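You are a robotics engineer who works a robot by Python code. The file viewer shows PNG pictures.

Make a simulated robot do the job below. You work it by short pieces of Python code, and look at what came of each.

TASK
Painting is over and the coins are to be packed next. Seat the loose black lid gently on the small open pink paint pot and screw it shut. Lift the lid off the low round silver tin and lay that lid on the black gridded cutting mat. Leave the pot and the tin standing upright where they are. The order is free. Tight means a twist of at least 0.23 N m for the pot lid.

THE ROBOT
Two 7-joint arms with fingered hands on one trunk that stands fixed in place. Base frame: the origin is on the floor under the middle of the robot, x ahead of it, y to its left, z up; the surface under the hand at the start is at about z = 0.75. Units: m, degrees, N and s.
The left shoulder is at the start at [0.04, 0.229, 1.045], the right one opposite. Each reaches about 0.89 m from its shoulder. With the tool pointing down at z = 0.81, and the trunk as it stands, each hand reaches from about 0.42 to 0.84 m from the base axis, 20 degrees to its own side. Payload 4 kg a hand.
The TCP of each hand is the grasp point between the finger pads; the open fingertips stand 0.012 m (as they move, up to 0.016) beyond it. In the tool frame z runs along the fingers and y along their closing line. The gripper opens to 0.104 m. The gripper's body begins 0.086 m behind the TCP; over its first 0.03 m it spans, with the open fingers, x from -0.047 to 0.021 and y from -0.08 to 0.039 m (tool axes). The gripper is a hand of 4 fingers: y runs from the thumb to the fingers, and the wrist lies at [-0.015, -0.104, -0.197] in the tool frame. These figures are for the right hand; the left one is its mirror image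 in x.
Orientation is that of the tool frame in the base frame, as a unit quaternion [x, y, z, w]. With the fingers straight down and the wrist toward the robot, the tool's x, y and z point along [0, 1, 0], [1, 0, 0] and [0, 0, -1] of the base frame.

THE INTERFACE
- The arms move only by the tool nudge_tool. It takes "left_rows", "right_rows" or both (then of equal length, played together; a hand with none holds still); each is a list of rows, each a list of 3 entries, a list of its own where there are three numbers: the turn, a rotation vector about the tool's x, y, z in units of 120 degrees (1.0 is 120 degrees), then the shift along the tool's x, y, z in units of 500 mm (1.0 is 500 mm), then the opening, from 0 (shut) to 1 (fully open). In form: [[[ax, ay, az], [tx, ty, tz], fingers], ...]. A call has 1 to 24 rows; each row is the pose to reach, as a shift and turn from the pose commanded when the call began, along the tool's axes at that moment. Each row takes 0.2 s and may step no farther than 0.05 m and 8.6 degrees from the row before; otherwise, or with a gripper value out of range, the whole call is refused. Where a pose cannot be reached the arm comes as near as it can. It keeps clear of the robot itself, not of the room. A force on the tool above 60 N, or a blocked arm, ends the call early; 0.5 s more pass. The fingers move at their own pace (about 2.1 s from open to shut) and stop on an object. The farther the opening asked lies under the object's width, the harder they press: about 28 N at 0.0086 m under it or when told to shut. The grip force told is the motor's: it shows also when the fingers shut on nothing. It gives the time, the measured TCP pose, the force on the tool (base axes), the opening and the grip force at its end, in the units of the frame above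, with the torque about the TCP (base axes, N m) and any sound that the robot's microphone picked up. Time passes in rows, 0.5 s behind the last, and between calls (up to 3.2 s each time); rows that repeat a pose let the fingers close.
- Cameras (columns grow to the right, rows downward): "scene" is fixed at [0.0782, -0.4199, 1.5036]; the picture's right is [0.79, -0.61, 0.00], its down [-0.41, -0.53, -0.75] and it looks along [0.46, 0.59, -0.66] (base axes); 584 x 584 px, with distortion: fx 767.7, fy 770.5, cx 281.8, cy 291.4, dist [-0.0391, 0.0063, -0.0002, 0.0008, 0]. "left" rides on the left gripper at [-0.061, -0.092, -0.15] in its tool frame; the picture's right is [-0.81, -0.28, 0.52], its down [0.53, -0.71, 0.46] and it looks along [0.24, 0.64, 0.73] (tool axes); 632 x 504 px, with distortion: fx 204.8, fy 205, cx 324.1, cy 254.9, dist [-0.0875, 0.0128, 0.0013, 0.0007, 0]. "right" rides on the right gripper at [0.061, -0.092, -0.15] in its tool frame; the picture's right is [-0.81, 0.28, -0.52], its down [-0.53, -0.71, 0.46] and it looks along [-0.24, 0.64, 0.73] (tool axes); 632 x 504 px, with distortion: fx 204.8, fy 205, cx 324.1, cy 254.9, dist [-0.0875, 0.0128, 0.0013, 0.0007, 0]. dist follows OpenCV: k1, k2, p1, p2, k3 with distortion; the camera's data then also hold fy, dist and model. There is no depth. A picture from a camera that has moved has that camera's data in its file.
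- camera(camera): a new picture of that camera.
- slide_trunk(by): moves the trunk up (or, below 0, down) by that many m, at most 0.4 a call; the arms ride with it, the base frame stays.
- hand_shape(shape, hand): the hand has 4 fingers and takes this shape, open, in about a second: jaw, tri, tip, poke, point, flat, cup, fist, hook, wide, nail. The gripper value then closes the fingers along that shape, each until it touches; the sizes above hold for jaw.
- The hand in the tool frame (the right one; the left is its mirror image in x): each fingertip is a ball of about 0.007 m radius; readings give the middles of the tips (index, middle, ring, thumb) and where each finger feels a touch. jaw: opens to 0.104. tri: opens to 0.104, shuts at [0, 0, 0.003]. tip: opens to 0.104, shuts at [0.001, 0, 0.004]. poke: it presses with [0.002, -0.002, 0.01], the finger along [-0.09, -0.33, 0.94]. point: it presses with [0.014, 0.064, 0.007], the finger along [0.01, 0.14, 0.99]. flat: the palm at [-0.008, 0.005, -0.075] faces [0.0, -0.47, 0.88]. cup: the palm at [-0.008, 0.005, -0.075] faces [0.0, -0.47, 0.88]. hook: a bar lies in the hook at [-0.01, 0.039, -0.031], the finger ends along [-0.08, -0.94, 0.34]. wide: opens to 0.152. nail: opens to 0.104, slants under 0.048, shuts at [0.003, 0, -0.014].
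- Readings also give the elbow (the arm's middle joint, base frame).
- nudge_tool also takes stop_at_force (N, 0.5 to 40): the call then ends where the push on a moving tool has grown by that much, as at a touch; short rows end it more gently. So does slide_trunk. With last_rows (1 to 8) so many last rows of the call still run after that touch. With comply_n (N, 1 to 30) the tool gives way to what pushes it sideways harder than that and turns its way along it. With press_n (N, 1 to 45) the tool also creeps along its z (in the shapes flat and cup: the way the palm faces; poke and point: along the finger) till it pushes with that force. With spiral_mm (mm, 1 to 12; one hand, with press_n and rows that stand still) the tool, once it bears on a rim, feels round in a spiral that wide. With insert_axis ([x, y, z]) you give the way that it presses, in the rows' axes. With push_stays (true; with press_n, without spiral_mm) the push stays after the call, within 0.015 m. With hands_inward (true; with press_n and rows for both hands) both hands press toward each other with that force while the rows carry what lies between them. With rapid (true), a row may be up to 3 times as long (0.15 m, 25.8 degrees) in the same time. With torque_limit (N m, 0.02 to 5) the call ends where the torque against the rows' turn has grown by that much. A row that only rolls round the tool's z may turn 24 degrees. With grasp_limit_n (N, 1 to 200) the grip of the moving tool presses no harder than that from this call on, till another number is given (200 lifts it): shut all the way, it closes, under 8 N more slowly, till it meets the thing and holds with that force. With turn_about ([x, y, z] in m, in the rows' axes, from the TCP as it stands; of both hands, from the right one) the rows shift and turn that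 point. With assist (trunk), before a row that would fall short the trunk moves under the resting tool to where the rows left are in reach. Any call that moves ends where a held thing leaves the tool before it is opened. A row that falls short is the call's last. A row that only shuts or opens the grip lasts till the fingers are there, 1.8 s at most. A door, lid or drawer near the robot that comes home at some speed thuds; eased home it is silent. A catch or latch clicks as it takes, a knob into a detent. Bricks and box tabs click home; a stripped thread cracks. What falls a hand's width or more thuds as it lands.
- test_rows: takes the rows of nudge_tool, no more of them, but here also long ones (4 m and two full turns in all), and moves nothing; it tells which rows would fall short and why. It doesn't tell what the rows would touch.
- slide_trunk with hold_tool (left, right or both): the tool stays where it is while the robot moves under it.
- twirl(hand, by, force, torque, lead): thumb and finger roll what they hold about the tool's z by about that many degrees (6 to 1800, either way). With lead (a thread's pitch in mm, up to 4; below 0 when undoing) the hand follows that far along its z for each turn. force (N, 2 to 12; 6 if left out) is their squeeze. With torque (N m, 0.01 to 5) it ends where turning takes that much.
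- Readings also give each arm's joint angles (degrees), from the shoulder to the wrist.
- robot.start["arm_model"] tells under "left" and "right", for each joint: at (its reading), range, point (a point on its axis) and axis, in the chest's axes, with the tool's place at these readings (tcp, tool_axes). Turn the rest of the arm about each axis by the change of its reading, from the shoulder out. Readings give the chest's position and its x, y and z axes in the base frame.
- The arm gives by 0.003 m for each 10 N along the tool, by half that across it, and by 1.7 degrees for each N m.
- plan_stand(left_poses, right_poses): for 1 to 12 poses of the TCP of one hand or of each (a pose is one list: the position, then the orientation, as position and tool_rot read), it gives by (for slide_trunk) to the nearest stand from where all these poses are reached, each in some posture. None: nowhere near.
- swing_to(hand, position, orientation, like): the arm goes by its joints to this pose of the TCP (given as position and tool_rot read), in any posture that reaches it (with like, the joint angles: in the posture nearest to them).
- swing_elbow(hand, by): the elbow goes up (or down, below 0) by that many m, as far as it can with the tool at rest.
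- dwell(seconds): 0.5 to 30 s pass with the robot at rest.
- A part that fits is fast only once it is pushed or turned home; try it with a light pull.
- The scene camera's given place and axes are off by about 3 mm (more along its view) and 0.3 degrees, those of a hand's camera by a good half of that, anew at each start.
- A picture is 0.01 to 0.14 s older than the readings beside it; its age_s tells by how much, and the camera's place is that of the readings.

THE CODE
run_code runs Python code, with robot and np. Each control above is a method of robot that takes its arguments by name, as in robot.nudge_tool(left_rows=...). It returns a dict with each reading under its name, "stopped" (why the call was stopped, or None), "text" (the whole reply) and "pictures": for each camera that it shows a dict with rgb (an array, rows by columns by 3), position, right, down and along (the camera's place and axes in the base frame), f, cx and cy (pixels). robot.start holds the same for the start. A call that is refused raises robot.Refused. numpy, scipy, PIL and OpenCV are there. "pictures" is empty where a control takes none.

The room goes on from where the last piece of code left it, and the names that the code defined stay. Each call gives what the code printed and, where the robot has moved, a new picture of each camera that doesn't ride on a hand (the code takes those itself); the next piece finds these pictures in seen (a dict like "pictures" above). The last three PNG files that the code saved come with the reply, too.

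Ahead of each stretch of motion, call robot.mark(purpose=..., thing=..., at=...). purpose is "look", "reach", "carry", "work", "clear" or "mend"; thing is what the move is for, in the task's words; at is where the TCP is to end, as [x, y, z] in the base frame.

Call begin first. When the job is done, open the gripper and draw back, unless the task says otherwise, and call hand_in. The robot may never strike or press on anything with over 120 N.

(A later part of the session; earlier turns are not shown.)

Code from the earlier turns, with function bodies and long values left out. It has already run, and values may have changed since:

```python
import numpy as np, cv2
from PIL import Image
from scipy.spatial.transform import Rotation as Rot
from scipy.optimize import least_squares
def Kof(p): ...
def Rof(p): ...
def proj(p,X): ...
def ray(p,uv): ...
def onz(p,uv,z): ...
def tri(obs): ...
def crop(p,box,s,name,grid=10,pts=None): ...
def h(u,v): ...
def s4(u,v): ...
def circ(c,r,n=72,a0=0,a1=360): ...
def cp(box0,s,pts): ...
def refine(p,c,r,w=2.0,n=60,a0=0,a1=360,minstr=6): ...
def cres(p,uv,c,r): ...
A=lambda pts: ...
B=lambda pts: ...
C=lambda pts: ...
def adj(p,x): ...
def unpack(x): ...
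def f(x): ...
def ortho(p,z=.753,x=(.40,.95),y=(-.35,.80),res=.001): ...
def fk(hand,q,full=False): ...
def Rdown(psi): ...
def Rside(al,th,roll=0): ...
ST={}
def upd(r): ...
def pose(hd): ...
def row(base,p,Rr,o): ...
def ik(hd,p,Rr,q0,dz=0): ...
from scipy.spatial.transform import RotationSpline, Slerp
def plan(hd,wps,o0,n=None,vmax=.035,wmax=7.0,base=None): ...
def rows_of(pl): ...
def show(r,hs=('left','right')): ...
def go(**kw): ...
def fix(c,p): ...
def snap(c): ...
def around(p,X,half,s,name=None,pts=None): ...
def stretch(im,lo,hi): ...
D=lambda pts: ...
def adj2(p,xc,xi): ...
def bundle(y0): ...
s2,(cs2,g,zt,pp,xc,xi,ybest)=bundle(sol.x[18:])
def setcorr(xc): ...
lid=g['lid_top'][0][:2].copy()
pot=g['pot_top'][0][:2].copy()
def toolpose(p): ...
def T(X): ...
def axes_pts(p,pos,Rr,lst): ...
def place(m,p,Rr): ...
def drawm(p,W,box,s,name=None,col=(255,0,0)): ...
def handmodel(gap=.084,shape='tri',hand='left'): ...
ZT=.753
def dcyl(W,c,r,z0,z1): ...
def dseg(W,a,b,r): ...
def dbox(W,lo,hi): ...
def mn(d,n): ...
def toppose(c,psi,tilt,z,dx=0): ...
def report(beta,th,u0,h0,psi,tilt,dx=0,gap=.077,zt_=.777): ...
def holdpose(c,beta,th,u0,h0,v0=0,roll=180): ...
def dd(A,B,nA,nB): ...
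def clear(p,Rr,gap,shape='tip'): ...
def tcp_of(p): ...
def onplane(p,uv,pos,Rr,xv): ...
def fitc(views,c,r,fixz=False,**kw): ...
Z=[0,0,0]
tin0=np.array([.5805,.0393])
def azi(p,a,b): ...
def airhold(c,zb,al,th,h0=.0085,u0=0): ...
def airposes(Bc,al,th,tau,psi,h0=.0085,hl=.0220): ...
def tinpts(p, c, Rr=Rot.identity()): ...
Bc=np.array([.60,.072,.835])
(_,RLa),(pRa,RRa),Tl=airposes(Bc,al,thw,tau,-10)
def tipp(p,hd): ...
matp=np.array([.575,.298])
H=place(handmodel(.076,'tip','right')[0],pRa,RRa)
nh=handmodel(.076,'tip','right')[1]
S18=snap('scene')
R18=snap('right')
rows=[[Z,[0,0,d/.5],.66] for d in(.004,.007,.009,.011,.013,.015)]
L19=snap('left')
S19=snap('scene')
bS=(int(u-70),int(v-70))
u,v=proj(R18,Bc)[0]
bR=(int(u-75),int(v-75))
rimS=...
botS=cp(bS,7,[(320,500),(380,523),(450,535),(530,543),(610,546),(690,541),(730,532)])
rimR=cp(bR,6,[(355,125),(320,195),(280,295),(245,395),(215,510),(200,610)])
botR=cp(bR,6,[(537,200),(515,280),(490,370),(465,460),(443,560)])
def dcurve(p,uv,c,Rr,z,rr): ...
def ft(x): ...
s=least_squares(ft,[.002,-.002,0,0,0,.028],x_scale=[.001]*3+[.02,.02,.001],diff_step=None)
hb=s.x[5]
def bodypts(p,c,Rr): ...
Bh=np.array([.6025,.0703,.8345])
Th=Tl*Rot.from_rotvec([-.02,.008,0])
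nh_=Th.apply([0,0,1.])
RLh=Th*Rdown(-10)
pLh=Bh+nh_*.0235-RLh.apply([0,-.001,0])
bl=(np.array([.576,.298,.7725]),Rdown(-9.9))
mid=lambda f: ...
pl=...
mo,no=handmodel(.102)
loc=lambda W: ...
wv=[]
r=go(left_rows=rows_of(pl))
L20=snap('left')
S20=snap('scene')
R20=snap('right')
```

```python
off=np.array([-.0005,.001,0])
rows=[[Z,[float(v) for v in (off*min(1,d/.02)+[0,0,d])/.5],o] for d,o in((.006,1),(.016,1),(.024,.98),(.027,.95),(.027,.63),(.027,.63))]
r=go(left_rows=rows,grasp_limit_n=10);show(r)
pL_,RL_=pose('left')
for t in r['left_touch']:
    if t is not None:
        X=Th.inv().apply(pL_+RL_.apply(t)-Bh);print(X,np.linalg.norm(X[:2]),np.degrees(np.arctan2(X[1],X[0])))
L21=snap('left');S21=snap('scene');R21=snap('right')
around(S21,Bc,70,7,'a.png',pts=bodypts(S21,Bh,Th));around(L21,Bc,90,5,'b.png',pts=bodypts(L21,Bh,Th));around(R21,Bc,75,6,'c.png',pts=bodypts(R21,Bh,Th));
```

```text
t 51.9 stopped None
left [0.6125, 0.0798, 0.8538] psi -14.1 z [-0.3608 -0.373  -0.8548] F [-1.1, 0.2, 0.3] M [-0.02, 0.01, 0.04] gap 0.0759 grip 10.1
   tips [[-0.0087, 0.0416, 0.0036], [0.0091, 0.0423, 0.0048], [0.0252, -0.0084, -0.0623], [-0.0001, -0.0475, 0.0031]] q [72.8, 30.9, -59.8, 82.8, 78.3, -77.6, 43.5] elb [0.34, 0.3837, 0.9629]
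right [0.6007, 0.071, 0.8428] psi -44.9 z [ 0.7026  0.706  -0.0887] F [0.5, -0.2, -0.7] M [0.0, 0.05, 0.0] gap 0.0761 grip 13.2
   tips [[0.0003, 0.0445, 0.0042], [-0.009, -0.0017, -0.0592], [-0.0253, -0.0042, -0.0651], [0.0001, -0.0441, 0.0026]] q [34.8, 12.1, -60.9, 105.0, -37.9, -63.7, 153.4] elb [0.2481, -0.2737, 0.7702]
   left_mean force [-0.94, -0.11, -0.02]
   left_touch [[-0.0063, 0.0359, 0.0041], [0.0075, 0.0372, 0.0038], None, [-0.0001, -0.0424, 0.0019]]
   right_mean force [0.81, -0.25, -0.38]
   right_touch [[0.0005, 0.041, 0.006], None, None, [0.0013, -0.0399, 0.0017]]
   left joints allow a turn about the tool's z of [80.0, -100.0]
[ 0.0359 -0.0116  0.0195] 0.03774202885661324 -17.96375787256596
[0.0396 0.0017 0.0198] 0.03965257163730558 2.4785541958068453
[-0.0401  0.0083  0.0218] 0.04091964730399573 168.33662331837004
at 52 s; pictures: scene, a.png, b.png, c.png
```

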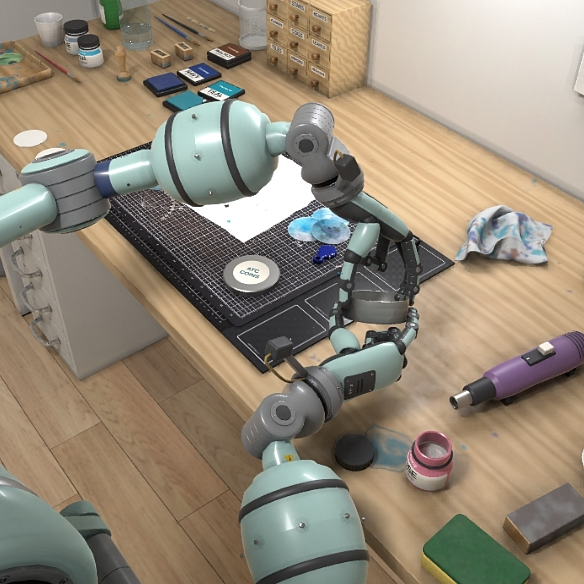

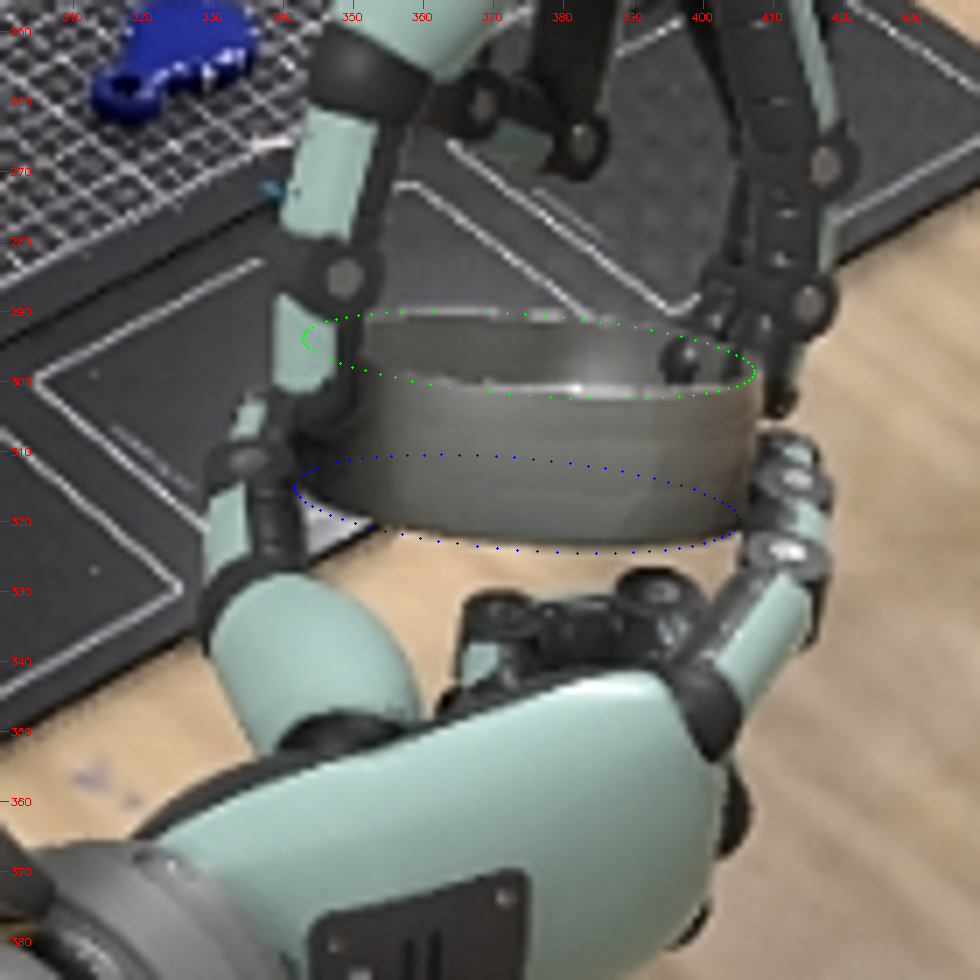

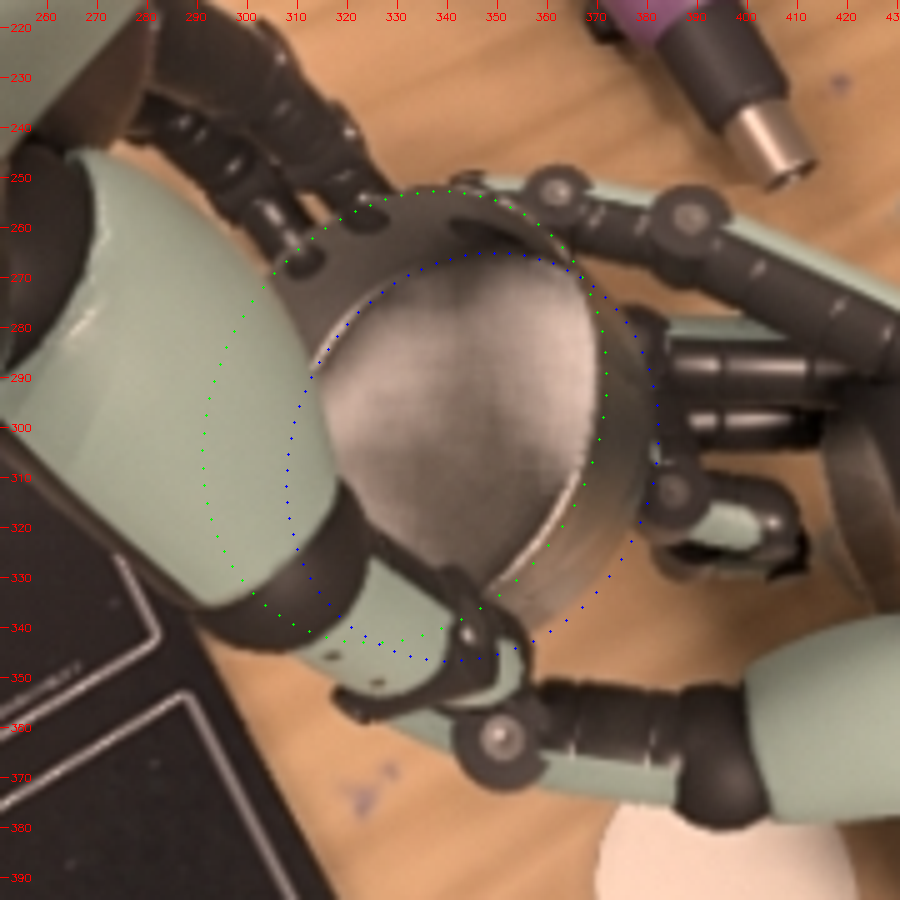

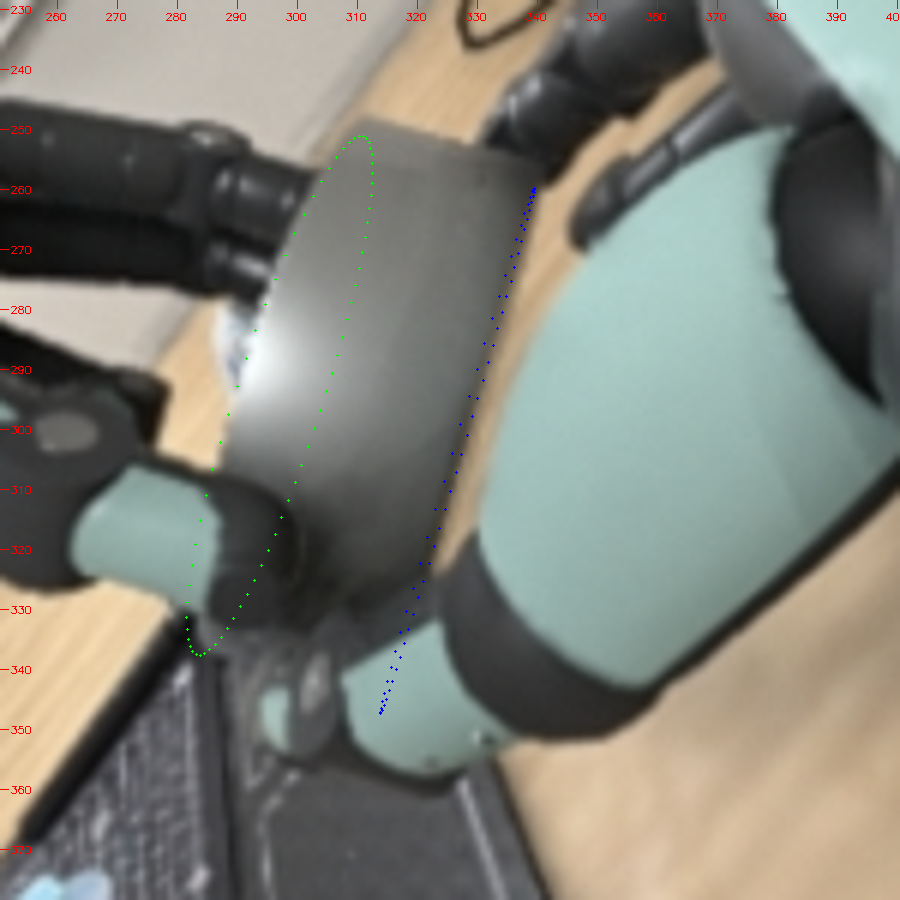

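```python
# pot profile from the earlier close view
p=cs2['L1']
crop(p,(440,185,525,275),11,'a.png',pts=[(proj(p,circ(np.r_[pot,z],rr)),col) for z,rr,col in((.8077,.0203,(0,255,0)),(.798,.0225,(255,255,0)),(.79,.025,(0,255,255)),(.782,.025,(0,0,255)),(.753,.0246,(0,255,0)))])
p=cs2['S']
crop(p,(395,420,465,500),12,'b.png',pts=[(proj(p,circ(np.r_[pot,z],rr)),col) for z,rr,col in((.8077,.0203,(0,255,0)),(.798,.0225,(255,255,0)),(.79,.025,(0,255,255)),(.782,.025,(0,0,255)),(.753,.0246,(0,255,0)))])
mL,nL=handmodel(.048,'tri','left');mR,nR=handmodel(.046,'tri','right');mRo,_=handmodel(.060,'tri','right');nRo=handmodel(.060,'tri','right')[1]
def pothold(al,th,z=.7705):
    Rr=Rside(al,th);return np.r_[pot,z]-Rr.apply([0,-.0005,.005]),Rr
for al,th in((-45,32),(-55,32),(-55,26),(-65,30),(-75,30)):
    HL=place(mL,*pothold(al,th));HLo=place(handmodel(.075)[0],*pothold(al,th));nLo=handmodel(.075)[1]
    print(al,th,'table',mn(dbox(HL,[.428,-1,.7],[1,1,ZT]),nL),'tin',mn(dcyl(HLo,tin0,.041,ZT,.781),nLo),'gun',mn(dseg(HLo,[.62,-.061,.777],[.7,-.076,.78],.014),nLo))
    print('   ',[(psi,)+dd(HL,place(mRo,np.r_[pot,.8085],Rdown(psi)),nL,nRo) for psi in(180,150,120,90,60,45,30,15,0,-20)])
```

```text
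-45 32 table (3.4, 'md0') tin (31.6, 'md1') gun (32.9, 'ix0')
    [(180, 1.7, 'th2', 'md0'), (150, 2.9, 'th1', 'ix0'), (120, -4.6, 'ix2', 'md0'), (90, -7.0, 'ix1', 'md0'), (60, -6.9, 'ix1', 'ix0'), (45, -3.3, 'ix1', 'ix0'), (30, 2.5, 'ix1', 'ix0'), (15, 2.2, 'th1', 'th0'), (0, -0.6, 'th1', 'th0'), (-20, 3.3, 'th1', 'th0')]
-55 32 table (3.4, 'md0') tin (30.3, 'md1') gun (30.8, 'ix0')
    [(180, 0.5, 'th1', 'md0'), (150, 0.7, 'th1', 'ix0'), (120, 0.2, 'ix2', 'md1'), (90, -6.8, 'ix2', 'md0'), (60, -5.4, 'ix2', 'ix0'), (45, -6.3, 'ix1', 'ix0'), (30, -1.5, 'ix1', 'ix0'), (15, 4.5, 'ix0', 'ix0'), (0, 0.8, 'th1', 'th0'), (-20, 0.3, 'th1', 'th0')]
-55 26 table (2.8, 'md0') tin (28.6, 'md1') gun (31.1, 'ix0')
    [(180, 4.0, 'th1', 'md0'), (150, 4.1, 'th1', 'ix0'), (120, 4.2, 'ix2', 'md0'), (90, -3.2, 'ix1', 'md0'), (60, -3.5, 'ix1', 'ix0'), (45, -3.3, 'ix1', 'ix0'), (30, 1.1, 'ix1', 'ix0'), (15, 6.5, 'ix0', 'ix0'), (0, 4.7, 'th1', 'th0'), (-20, 3.9, 'th1', 'th0')]
-65 30 table (3.2, 'md0') tin (29.1, 'rg2') gun (24.9, 'md0')
    [(180, 1.8, 'th1', 'md0'), (150, 1.7, 'th1', 'ix0'), (120, 6.8, 'th2', 'ix0'), (90, -4.9, 'ix2', 'md0'), (60, -4.4, 'ix1', 'md0'), (45, -5.9, 'ix1', 'ix0'), (30, -4.0, 'ix1', 'ix0'), (15, 1.3, 'ix1', 'ix0'), (0, 4.9, 'th1', 'th0'), (-20, 0.7, 'th1', 'th0')]
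-75 30 table (3.2, 'md0') tin (17.0, 'rg2') gun (18.1, 'md1')
    [(180, 3.6, 'th1', 'md0'), (150, 3.2, 'th1', 'md0'), (120, 3.8, 'th1', 'ix0'), (90, -3.0, 'ix2', 'md0'), (60, -6.1, 'ix1', 'md0'), (45, -3.9, 'ix2', 'ix0'), (30, -6.0, 'ix1', 'ix0'), (15, -2.4, 'ix1', 'ix0'), (0, 3.4, 'ix1', 'ix0'), (-20, 2.1, 'th1', 'th0')]
at 52 s; pictures: a.png, b.png
```

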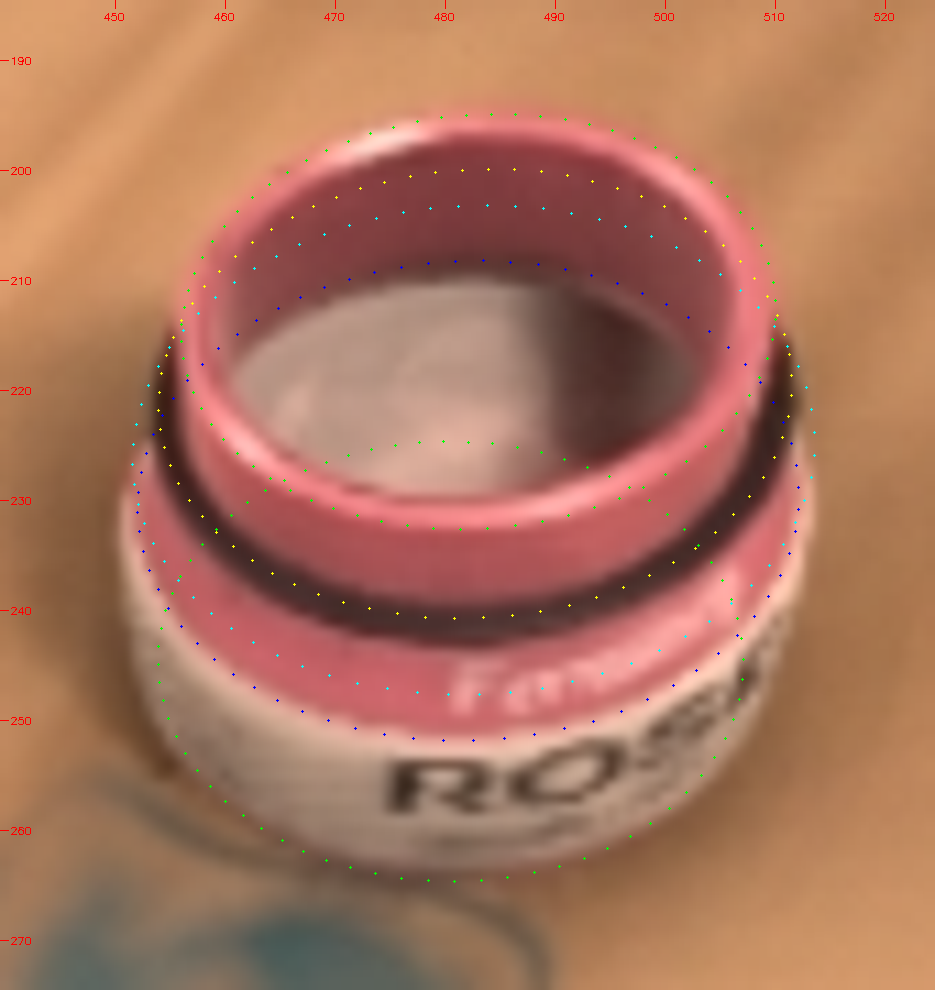

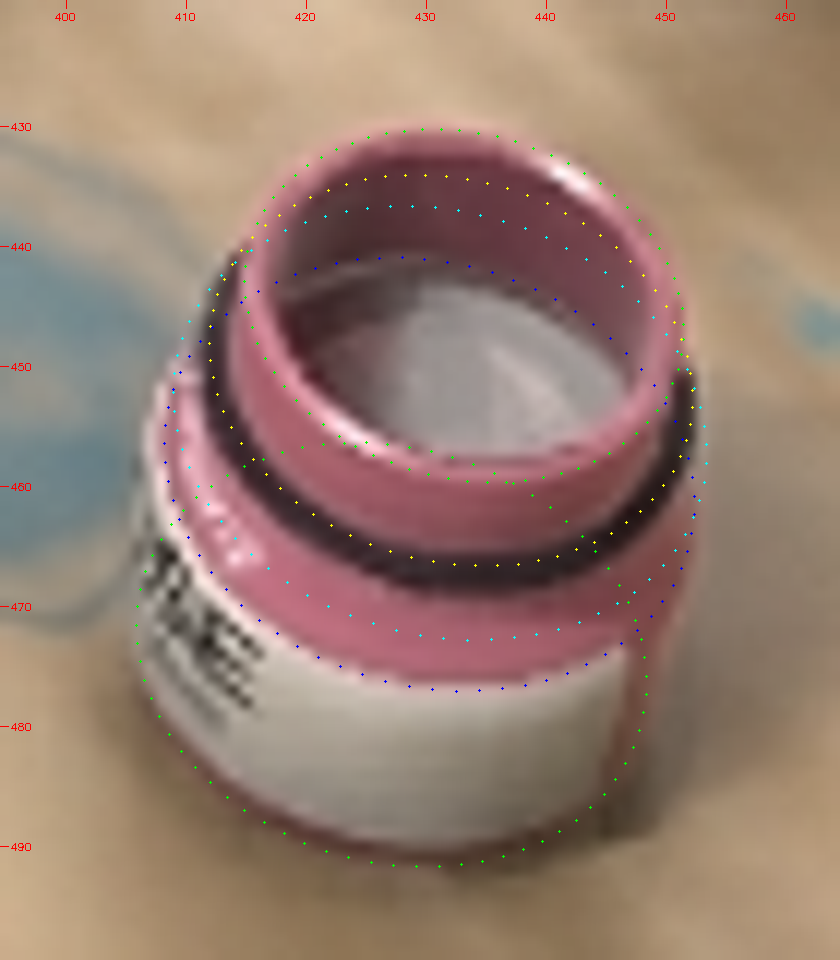

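```python
mLt,nLt=handmodel(.048,'tip','left')
mRo,nRo=handmodel(.058,'tri','right')
def pothold(al,th,h0,u0=.002):
    Rr=Rside(al,th);u=-np.array([np.cos(np.radians(al)),np.sin(np.radians(al)),0]);return np.r_[pot,ZT+h0]+u0*u-Rr.apply([0,-.0005,.005]),Rr
PS=(180,150,120,90,60,30,0,-30,-60)
for al,th,h0 in((-55,28,.013),(-55,24,.016),(-55,32,.010),(-70,28,.013)):
    HL=place(mLt,*pothold(al,th,h0));k=~np.isin(nLt,['th0','ix0']);big=np.isin(nRo,['cam','br','fl','wr'])
    print(al,th,h0,'table',mn(dbox(HL,[.428,-1,.7],[1,1,ZT]),nLt),'pot',mn(dcyl(HL,pot,.026,ZT,.79)[k],nLt[k]),'tin',mn(dcyl(HL,tin0,.041,ZT,.781),nLt))
    print('   ',[(psi,)+dd(HL,place(mRo,np.r_[pot,.810],Rdown(psi)),nLt,nRo) for psi in PS])
    print('   ',[(psi,)+dd(HL,place(mRo,np.r_[pot,.810],Rdown(psi))[big],nLt,nRo[big]) for psi in PS])
bl,br=pose('left'),pose('right')
pP,RP=pothold(-55,28,.013)
psis=(60,110,160,160,160,120,80,40,0,-30,-50,-70)
tg=[np.r_[lid,.85],np.r_[lid,.85],np.r_[lid,.767],np.r_[pot,.85]]+[np.r_[pot,.812]]*8
lt=[row(bl,np.r_[tin0,.78],Rdown(-30),1),row(bl,[.55,.15,.85],Rdown(0),1),row(bl,[.52,.15,.85],RP,1),row(bl,pP+RP.apply([0,0,-.1]),RP,1)]+[row(bl,pP,RP,1)]*8
print(robot.test_rows(left_rows=lt,right_rows=[row(br,[.50,-.04,.89],RRa,1)]+[row(br,t,Rdown(a),1) for t,a in zip(tg[1:],psis[1:])])['text'])
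```

```text
-55 28 0.013 table (3.2, 'rg1') pot (5.3, 'ix1') tin (42.9, 'rg2')
    [(180, 8.6, 'th1', 'md0'), (150, 8.7, 'th1', 'ix0'), (120, 7.3, 'ix2', 'md0'), (90, 3.5, 'ix1', 'md0'), (60, 3.5, 'ix1', 'ix0'), (30, 11.3, 'ix1', 'ix0'), (0, 9.8, 'th1', 'th0'), (-30, 9.9, 'th1', 'th0'), (-60, 13.2, 'md1', 'th0')]
    [(180, 122.8, 'ix2', 'fl'), (150, 134.4, 'ix2', 'fl'), (120, 143.1, 'ix2', 'fl'), (90, 138.3, 'cam', 'cam'), (60, 88.3, 'cam', 'cam'), (30, 48.4, 'cam', 'cam'), (0, 54.6, 'cam', 'cam'), (-30, 45.5, 'cam', 'fl'), (-60, 62.7, 'cam', 'fl')]
-55 24 0.016 table (2.6, 'rg1') pot (5.7, 'ix1') tin (42.9, 'rg2')
    [(180, 9.1, 'th1', 'md0'), (150, 9.1, 'th1', 'ix0'), (120, 9.2, 'ix2', 'md0'), (90, 3.8, 'ix1', 'md0'), (60, 3.9, 'ix1', 'ix0'), (30, 10.9, 'ix1', 'ix0'), (0, 9.9, 'th1', 'th0'), (-30, 10.8, 'th1', 'th0'), (-60, 13.6, 'md1', 'th0')]
    [(180, 124.7, 'ix2', 'fl'), (150, 135.5, 'ix2', 'fl'), (120, 144.4, 'ix2', 'fl'), (90, 148.4, 'cam', 'cam'), (60, 98.3, 'cam', 'cam'), (30, 58.2, 'cam', 'cam'), (0, 59.9, 'cam', 'cam'), (-30, 53.6, 'cam', 'fl'), (-60, 68.9, 'cam', 'fl')]
-55 32 0.01 table (3.8, 'rg1') pot (5.0, 'ix1') tin (43.2, 'rg2')
    [(180, 7.8, 'th1', 'md0'), (150, 7.8, 'th1', 'ix0'), (120, 4.8, 'ix2', 'md0'), (90, 2.6, 'ix2', 'md0'), (60, 2.7, 'ix2', 'ix0'), (30, 11.4, 'ix1', 'ix0'), (0, 9.4, 'th1', 'th0'), (-30, 8.4, 'th2', 'th0'), (-60, 11.8, 'ix2', 'th0')]
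    [(180, 119.9, 'ix2', 'fl'), (150, 132.2, 'ix2', 'fl'), (120, 140.8, 'ix2', 'fl'), (90, 128.1, 'cam', 'cam'), (60, 78.1, 'cam', 'cam'), (30, 38.8, 'cam', 'cam'), (0, 46.7, 'cam', 'fl'), (-30, 38.0, 'cam', 'fl'), (-60, 57.1, 'cam', 'fl')]
-70 28 0.013 table (3.2, 'rg1') pot (5.3, 'ix1') tin (19.8, 'rg2')
    [(180, 10.0, 'th1', 'md0'), (150, 9.9, 'th1', 'ix0'), (120, 10.8, 'th1', 'ix0'), (90, 3.8, 'ix2', 'md0'), (60, 4.4, 'ix2', 'ix0'), (30, 6.0, 'ix1', 'ix0'), (0, 14.0, 'th1', 'th0'), (-30, 8.0, 'th1', 'th0'), (-60, 13.7, 'md0', 'th0')]
    [(180, 115.9, 'ix2', 'fl'), (150, 128.9, 'ix2', 'fl'), (120, 139.2, 'ix2', 'fl'), (90, 145.9, 'ix2', 'fl'), (60, 113.4, 'cam', 'cam'), (30, 65.3, 'cam', 'cam'), (0, 44.4, 'cam', 'cam'), (-30, 47.3, 'cam', 'fl'), (-60, 51.2, 'cam', 'fl')]
left hand would fall short: row 4, 5, 6 (row 4: the arm would meet the other arm; short by 0.034 m and 0.0 degrees; the last pose is in reach with the trunk moved by -0.1 m; with assist the robot looks for a place from which the rows are in reach)
right hand would fall short: row 3, 4, 5, 6, 8, 9, 10, 11, 12 (row 3: the arm would meet the robot's body; short by 0.032 m and 122.0 degrees; another posture of the arm reaches the last pose; with assist the robot looks for a place from which the rows are in reach)
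left fingertips at the last pose, as now bent (base frame): [[0.572, -0.082, 0.774], [0.567, -0.075, 0.759], [0.489, -0.05, 0.775], [0.496, -0.13, 0.767]]
right fingertips at the last pose, as now bent (base frame): [[0.551, -0.148, 0.808], [0.526, -0.107, 0.871], [0.511, -0.11, 0.877], [0.52, -0.064, 0.809]]
at 52 s; pictures: scene
```

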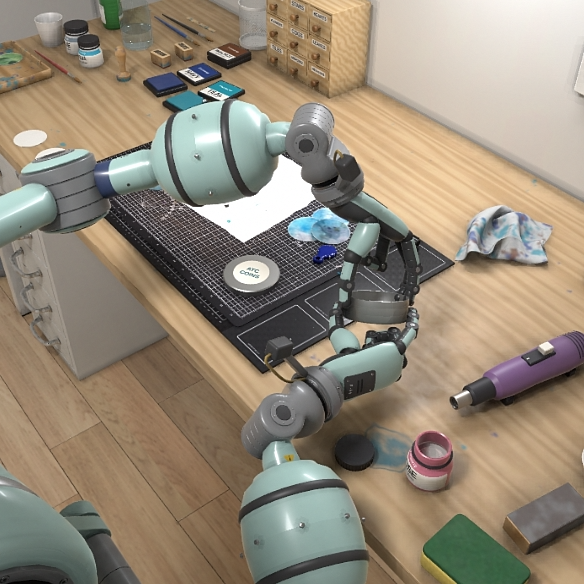

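```python
bl=(np.array([.6122,.0794,.8535]),Rot.from_quat(ST['left_tool_rot']));br=(np.array([.6007,.071,.8428]),RRa)
tinT=np.array([.0007,-.0025,.0237])
Rs_=Rdown(-28);pset=np.r_[tin0,ZT]-Rs_.apply(tinT)
N=15
sl=lambda A,B,f:Slerp([0,1],Rot.concatenate([A,B]))(f)
Rint=Rdown(25)
plR=plan('right',[(br[0]+RRa.apply([0,0,-.045])+[0,0,.003],sl(RRa,Rint,.06),1),(np.array([.51,-.05,.885]),sl(RRa,Rint,.5),1),(np.array([.485,-.085,.875]),Rint,1)],1,n=17,base=br,vmax=.025)
plL=plan('left',[(bl[0]+[-.004,-.004,-.012],sl(bl[1],Rs_,.45),.63),(pset+[.002,.002,.03],sl(bl[1],Rs_,.97),.63),(pset+[0,0,.006],Rs_,.63)],.63,n=12,base=bl,vmax=.02,wmax=6)
pathL=[(bl[0],bl[1],.63)]*5+plL[0]
mo,no=handmodel(.098,'tip','right');mt2,nt2=handmodel(.076)
for (a,Ra,_),(b_,Rb,o) in zip(pathL,plR[0]):
    H=place(mo,b_,Rb);W=place(mt2,a,Ra)
    Hl=H.copy();Hl[:,:3]=Ra.inv().apply(H[:,:3]-a)-tinT
    print(a,b_,'table',mn(dbox(H,[.428,-1,.7],[1,1,ZT]),no),'pot',mn(dcyl(H,pot,.026,ZT,.808),no),'tin',mn(dcyl(Hl,np.zeros(2),.041,-.028,0),no),'hands',dd(H,W,no,nt2),'tinlow',round((a+Ra.apply(tinT+circ([0,0,0],.04)))[:,2].min(),3))
def steps(path,base):
    P_=[base]+[(p,Rr) for p,Rr,_ in path]
    return max(np.linalg.norm(P_[i+1][0]-P_[i][0]) for i in range(len(path))),max(np.degrees((P_[i][1].inv()*P_[i+1][1]).magnitude()) for i in range(len(path)))
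print(steps(plR[0],br),steps(pathL,bl))
print(robot.test_rows(left_rows=rows_of((pathL,bl)),right_rows=rows_of(plR))['text'].split('\n')[0])
```

```text
[0.6122 0.0794 0.8535] [0.5941 0.0648 0.844 ] table (49.9, 'fl') pot (53.6, 'p2') tin (6.8, 'ix0') hands (14.0, 'th0', 'th0') tinlow 0.813
[0.6122 0.0794 0.8535] [0.5788 0.05   0.8471] table (58.4, 'fl') pot (39.3, 'p2') tin (12.9, 'ix0') hands (21.4, 'th0', 'th0') tinlow 0.813
[0.6122 0.0794 0.8535] [0.5639 0.0328 0.8517] table (71.6, 'p2') pot (30.3, 'p2') tin (26.2, 'ix0') hands (38.5, 'th0', 'th0') tinlow 0.813
[0.6122 0.0794 0.8535] [0.5515 0.0158 0.8581] table (86.0, 'rg0') pot (36.0, 'p2') tin (41.4, 'ix0') hands (59.6, 'th0', 'th0') tinlow 0.813
[0.6122 0.0794 0.8535] [ 0.5404 -0.001   0.8655] table (94.8, 'th0') pot (50.7, 'rg2') tin (57.3, 'ix0') hands (81.9, 'th0', 'th0') tinlow 0.813
[0.6122 0.0794 0.8531] [ 0.5305 -0.0167  0.8729] table (100.1, 'th0') pot (58.6, 'rg1') tin (72.8, 'ix0') hands (104.0, 'th0', 'th0') tinlow 0.813
[0.6118 0.079  0.8516] [ 0.522  -0.0309  0.8794] table (104.9, 'th0') pot (69.5, 'rg1') tin (87.1, 'ix0') hands (123.9, 'ix0', 'ix0') tinlow 0.813
[0.6108 0.0781 0.8486] [ 0.5149 -0.0426  0.8837] table (108.2, 'th0') pot (79.1, 'rg1') tin (97.5, 'ix0') hands (132.3, 'ix0', 'ix1') tinlow 0.811
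[0.6094 0.0767 0.8447] [ 0.5091 -0.0512  0.885 ] table (109.1, 'th0') pot (85.3, 'ix0') tin (102.5, 'ix0') hands (134.2, 'ix0', 'ix1') tinlow 0.809
[0.6076 0.0747 0.8403] [ 0.504  -0.0586  0.885 ] table (109.2, 'th0') pot (83.3, 'ix0') tin (105.1, 'ix0') hands (132.8, 'ix0', 'ix2') tinlow 0.807
[0.6029 0.0678 0.8346] [ 0.4992 -0.0656  0.8847] table (109.7, 'th0') pot (80.8, 'ix0') tin (103.1, 'ix0') hands (124.8, 'ix0', 'ix2') tinlow 0.803
[0.5961 0.0571 0.8272] [ 0.4947 -0.0719  0.8841] table (110.5, 'th0') pot (77.8, 'ix0') tin (98.1, 'ix0') hands (111.6, 'ix0', 'ix2') tinlow 0.798
[0.5893 0.0466 0.8185] [ 0.4909 -0.0773  0.883 ] table (111.3, 'th0') pot (74.1, 'ix0') tin (94.1, 'ix0') hands (97.1, 'ix0', 'ix2') tinlow 0.791
[0.5848 0.04   0.8086] [ 0.4879 -0.0815  0.8811] table (112.0, 'th0') pot (69.5, 'ix0') tin (94.2, 'ix0') hands (84.6, 'ix0', 'p0') tinlow 0.784
[0.5831 0.0382 0.7965] [ 0.4859 -0.0842  0.8784] table (112.3, 'th0') pot (64.0, 'ix0') tin (97.8, 'ix0') hands (77.0, 'ix2', 'cam') tinlow 0.772
[0.5824 0.0376 0.7862] [ 0.4851 -0.0849  0.8759] table (112.1, 'th0') pot (59.7, 'ix0') tin (101.2, 'ix0') hands (71.6, 'ix2', 'cam') tinlow 0.762
[0.5824 0.0375 0.7827] [ 0.485 -0.085  0.875] table (111.0, 'ix0') pot (58.2, 'ix0') tin (102.3, 'ix0') hands (69.9, 'ix2', 'cam') tinlow 0.759
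(np.float64(0.023282907066906482), np.float64(7.470651150396009)) (np.float64(0.015259448830087818), np.float64(4.212207009687439))
every row is in reach
at 52 s; pictures: scene
```

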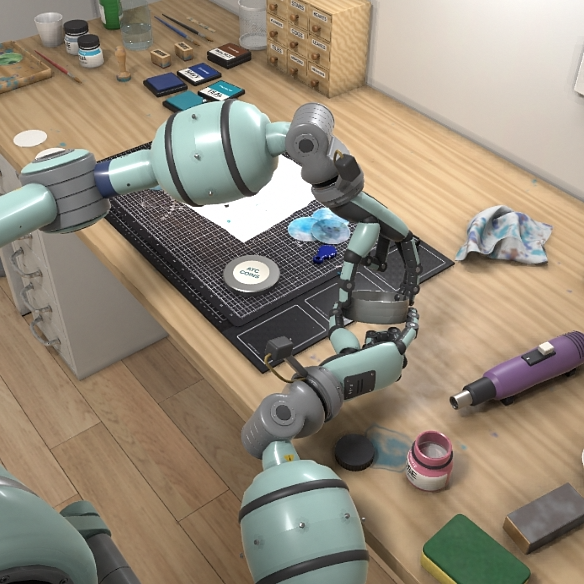

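```python
robot.mark(purpose='carry',thing='open silver tin back to its own spot',at=[float(v) for v in pset])
rl=[[Z,Z,.63]]+rows_of((pathL,bl));rr=[[Z,Z,.97]]+rows_of(plR)
r=go(left_rows=rl,right_rows=rr);show(r)
L22=snap('left');S22=snap('scene');R22=snap('right')
print(pset,tcp_of(L22)[0],tcp_of(R22)[0])
cb=np.r_[tin0,ZT+.006];I=Rot.identity()
around(S22,cb,70,7,'a.png',pts=bodypts(S22,cb,I));around(L22,cb,90,5,'b.png',pts=bodypts(L22,cb,I))
Image.fromarray(R22['rgb']).resize((1264,1008),Image.LANCZOS).save('c.png')
```

```text
t 60.8 stopped None
left [0.5834, 0.0364, 0.7825] psi -27.6 z [ 0.0079  0.0024 -1.    ] F [0.8, -0.7, -0.4] M [0.04, 0.0, 0.03] gap 0.076 grip 9.3
   tips [[-0.0087, 0.0416, 0.0036], [0.0091, 0.0423, 0.0048], [0.0255, -0.0046, -0.0649], [-0.0001, -0.0475, 0.0031]] q [69.9, 30.0, -73.5, 101.5, 48.7, -70.5, 42.2] elb [0.3396, 0.3776, 0.9458]
right [0.4861, -0.0863, 0.8763] psi 25.1 z [-0.0011 -0.0017 -1.    ] F [0.0, -0.3, -0.1] M [-0.03, -0.03, 0.03] gap 0.097 grip 0.1
   tips [[0.0005, 0.0558, 0.0033], [-0.0082, -0.0049, -0.0465], [-0.0247, -0.0079, -0.0555], [0.0003, -0.0588, 0.0017]] q [84.0, 44.1, -76.8, 126.0, 60.2, -78.9, 56.8] elb [0.3068, -0.4457, 1.025]
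   left_touch [[-0.0063, 0.0369, 0.0038], [0.0079, 0.0369, 0.0046], None, [-0.0004, -0.0433, 0.0024]]
   left joints allow a turn about the tool's z of [120.0, -60.0]
   right joints allow a turn about the tool's z of [150.0, -210.0]
[0.5824 0.0375 0.7767] [0.5827 0.0367 0.7829] [ 0.4861 -0.0858  0.8731]
at 61 s; pictures: scene, a.png, b.png, c.png
```

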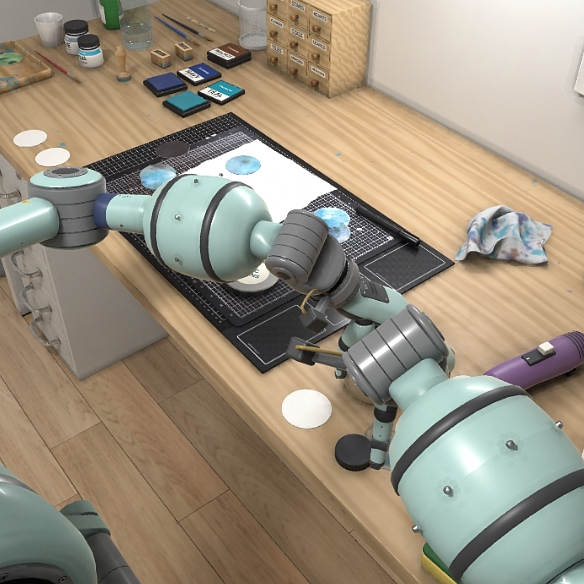

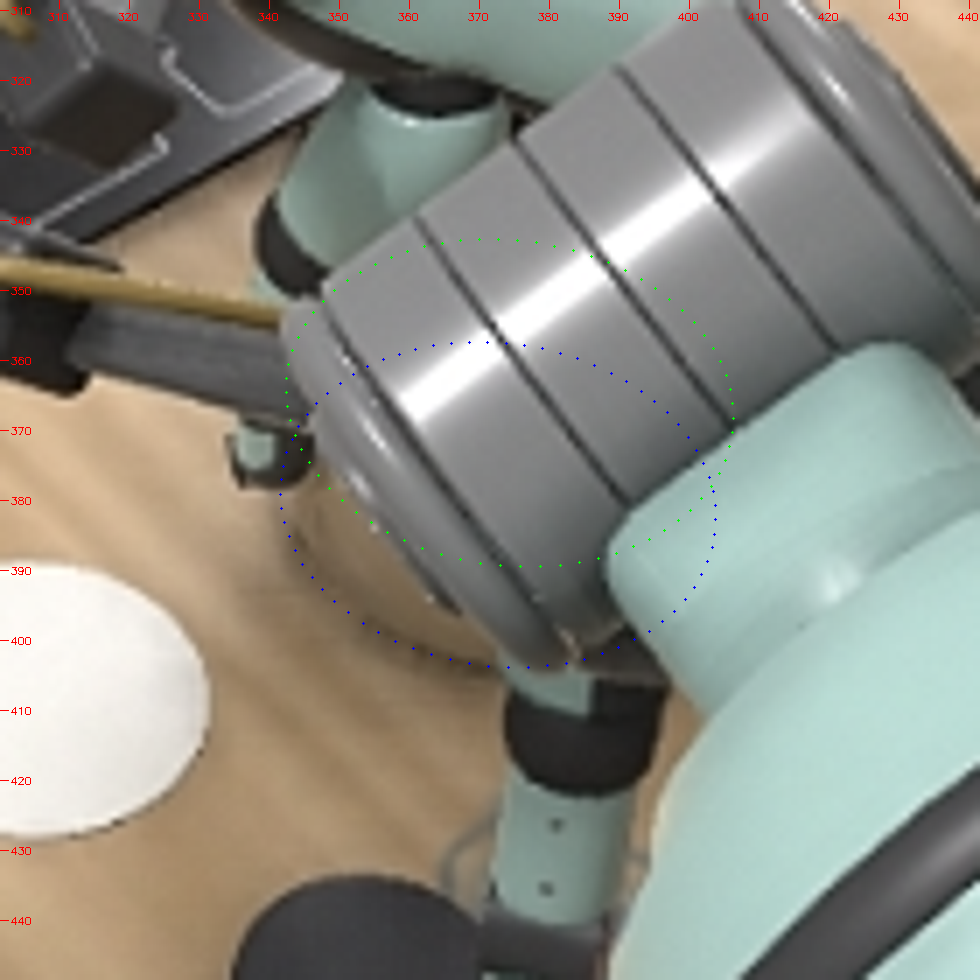

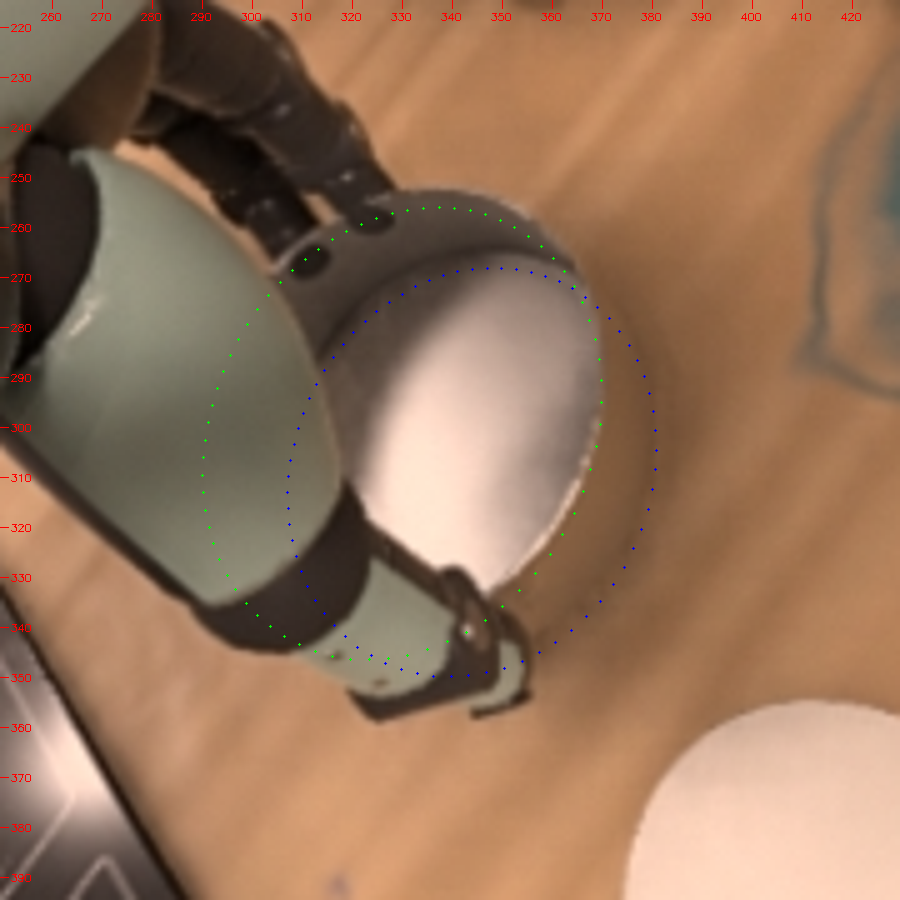

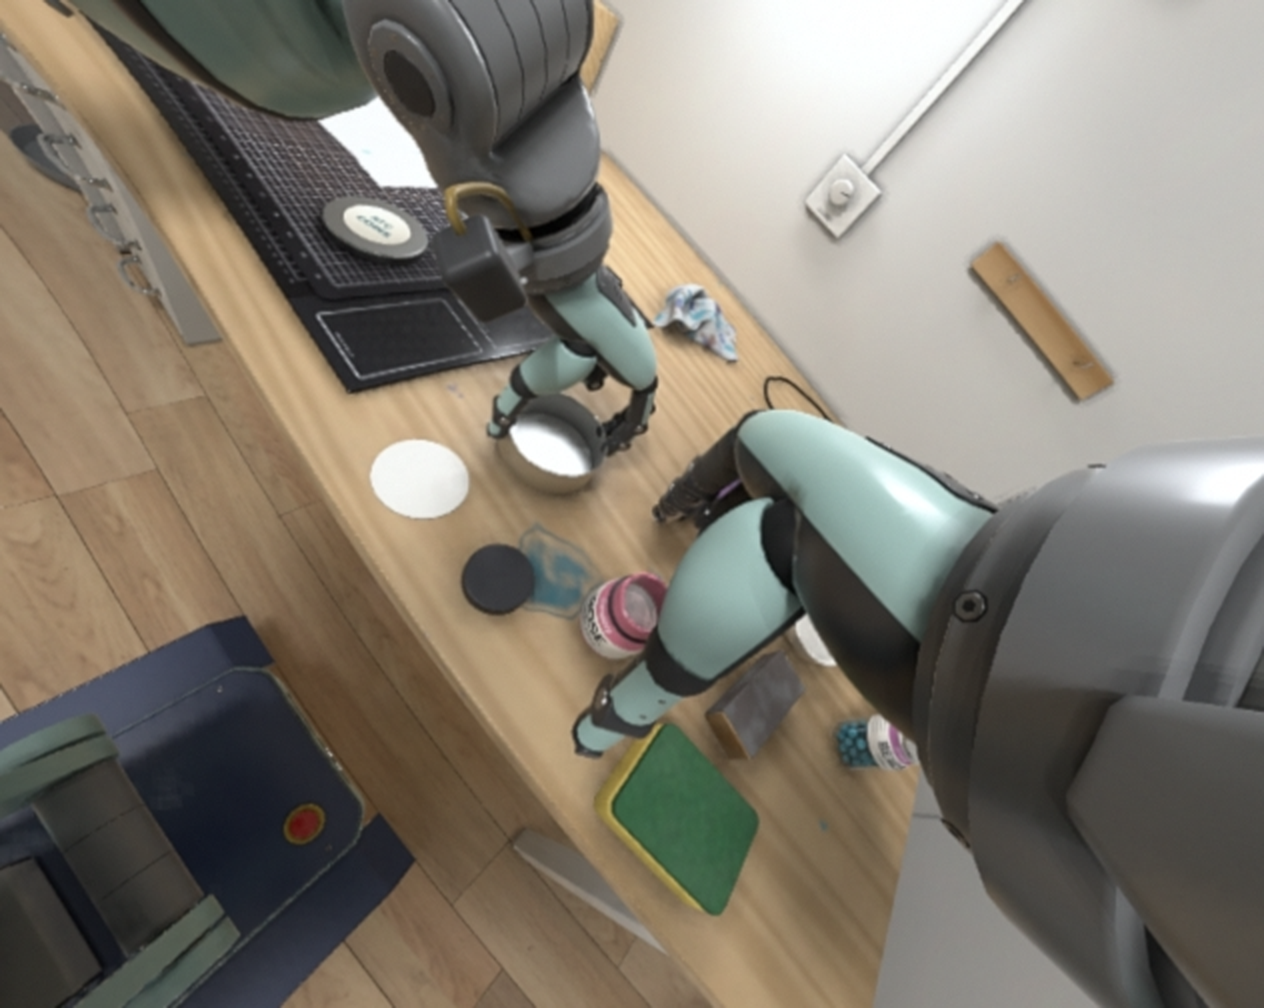

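```python
rows=[[Z,[0,-.001/.5,d/.5],.63] for d in(.003,.005,.007,.009,.011)]
r=go(left_rows=rows,stop_at_force=2.5);show(r,['left'])
bl,br=pose('left'),pose('right')
psis=(70,110,110,110,150,165,165,120,80,40,0,-30,-60)
tg=[np.r_[.485,-.06,.86],np.r_[lid,.82],np.r_[lid,.766],np.r_[lid,.84],np.r_[pot,.85],np.r_[pot,.83]]+[np.r_[pot,.812]]*7
wait=np.array([.475,.10,.865])
lt=[row(bl,np.r_[tin0,.83],Rdown(-28),1)]+[row(bl,wait,RP,1)]*4+[row(bl,pP+RP.apply([0,0,-.08]),RP,1)]+[row(bl,pP,RP,1)]*7
print(robot.test_rows(left_rows=lt,right_rows=[row(br,t,Rdown(a),1) for t,a in zip(tg,psis)])['text'])
```

```text
t 65.1 stopped stopped in row 5 (left hand): the force on the tool changed by as much as was asked; the commanded pose now lies on the row's line, as far along as the tool got
left [0.583, 0.037, 0.776] psi -27.6 z [ 0.0079  0.0024 -1.    ] F [1.1, -0.2, 0.3] M [-0.03, -0.04, -0.01] gap 0.0761 grip 10.1
   tips [[-0.0087, 0.0416, 0.0036], [0.0091, 0.0423, 0.0048], [0.0255, -0.0046, -0.0649], [-0.0001, -0.0475, 0.0031]] q [69.1, 30.0, -73.7, 101.3, 47.9, -69.9, 42.2] elb [0.3347, 0.3776, 0.9402]
   left_touch [[-0.0064, 0.0374, 0.0043], [0.0079, 0.037, 0.004], None, [0.0005, -0.0429, 0.0023]]
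   left joints allow a turn about the tool's z of [120.0, -60.0]
   stopped in row 5 (left hand) the force on the tool changed by as much as was asked; the commanded pose now lies on the row's line, as far along as the tool got
every row is in reach
left fingertips at the last pose, as now bent (base frame): [[0.57, -0.08, 0.773], [0.565, -0.074, 0.758], [0.487, -0.044, 0.775], [0.493, -0.128, 0.767]]
right fingertips at the last pose, as now bent (base frame): [[0.563, -0.153, 0.808], [0.525, -0.106, 0.858], [0.51, -0.111, 0.867], [0.506, -0.054, 0.809]]
at 65 s; pictures: scene
```

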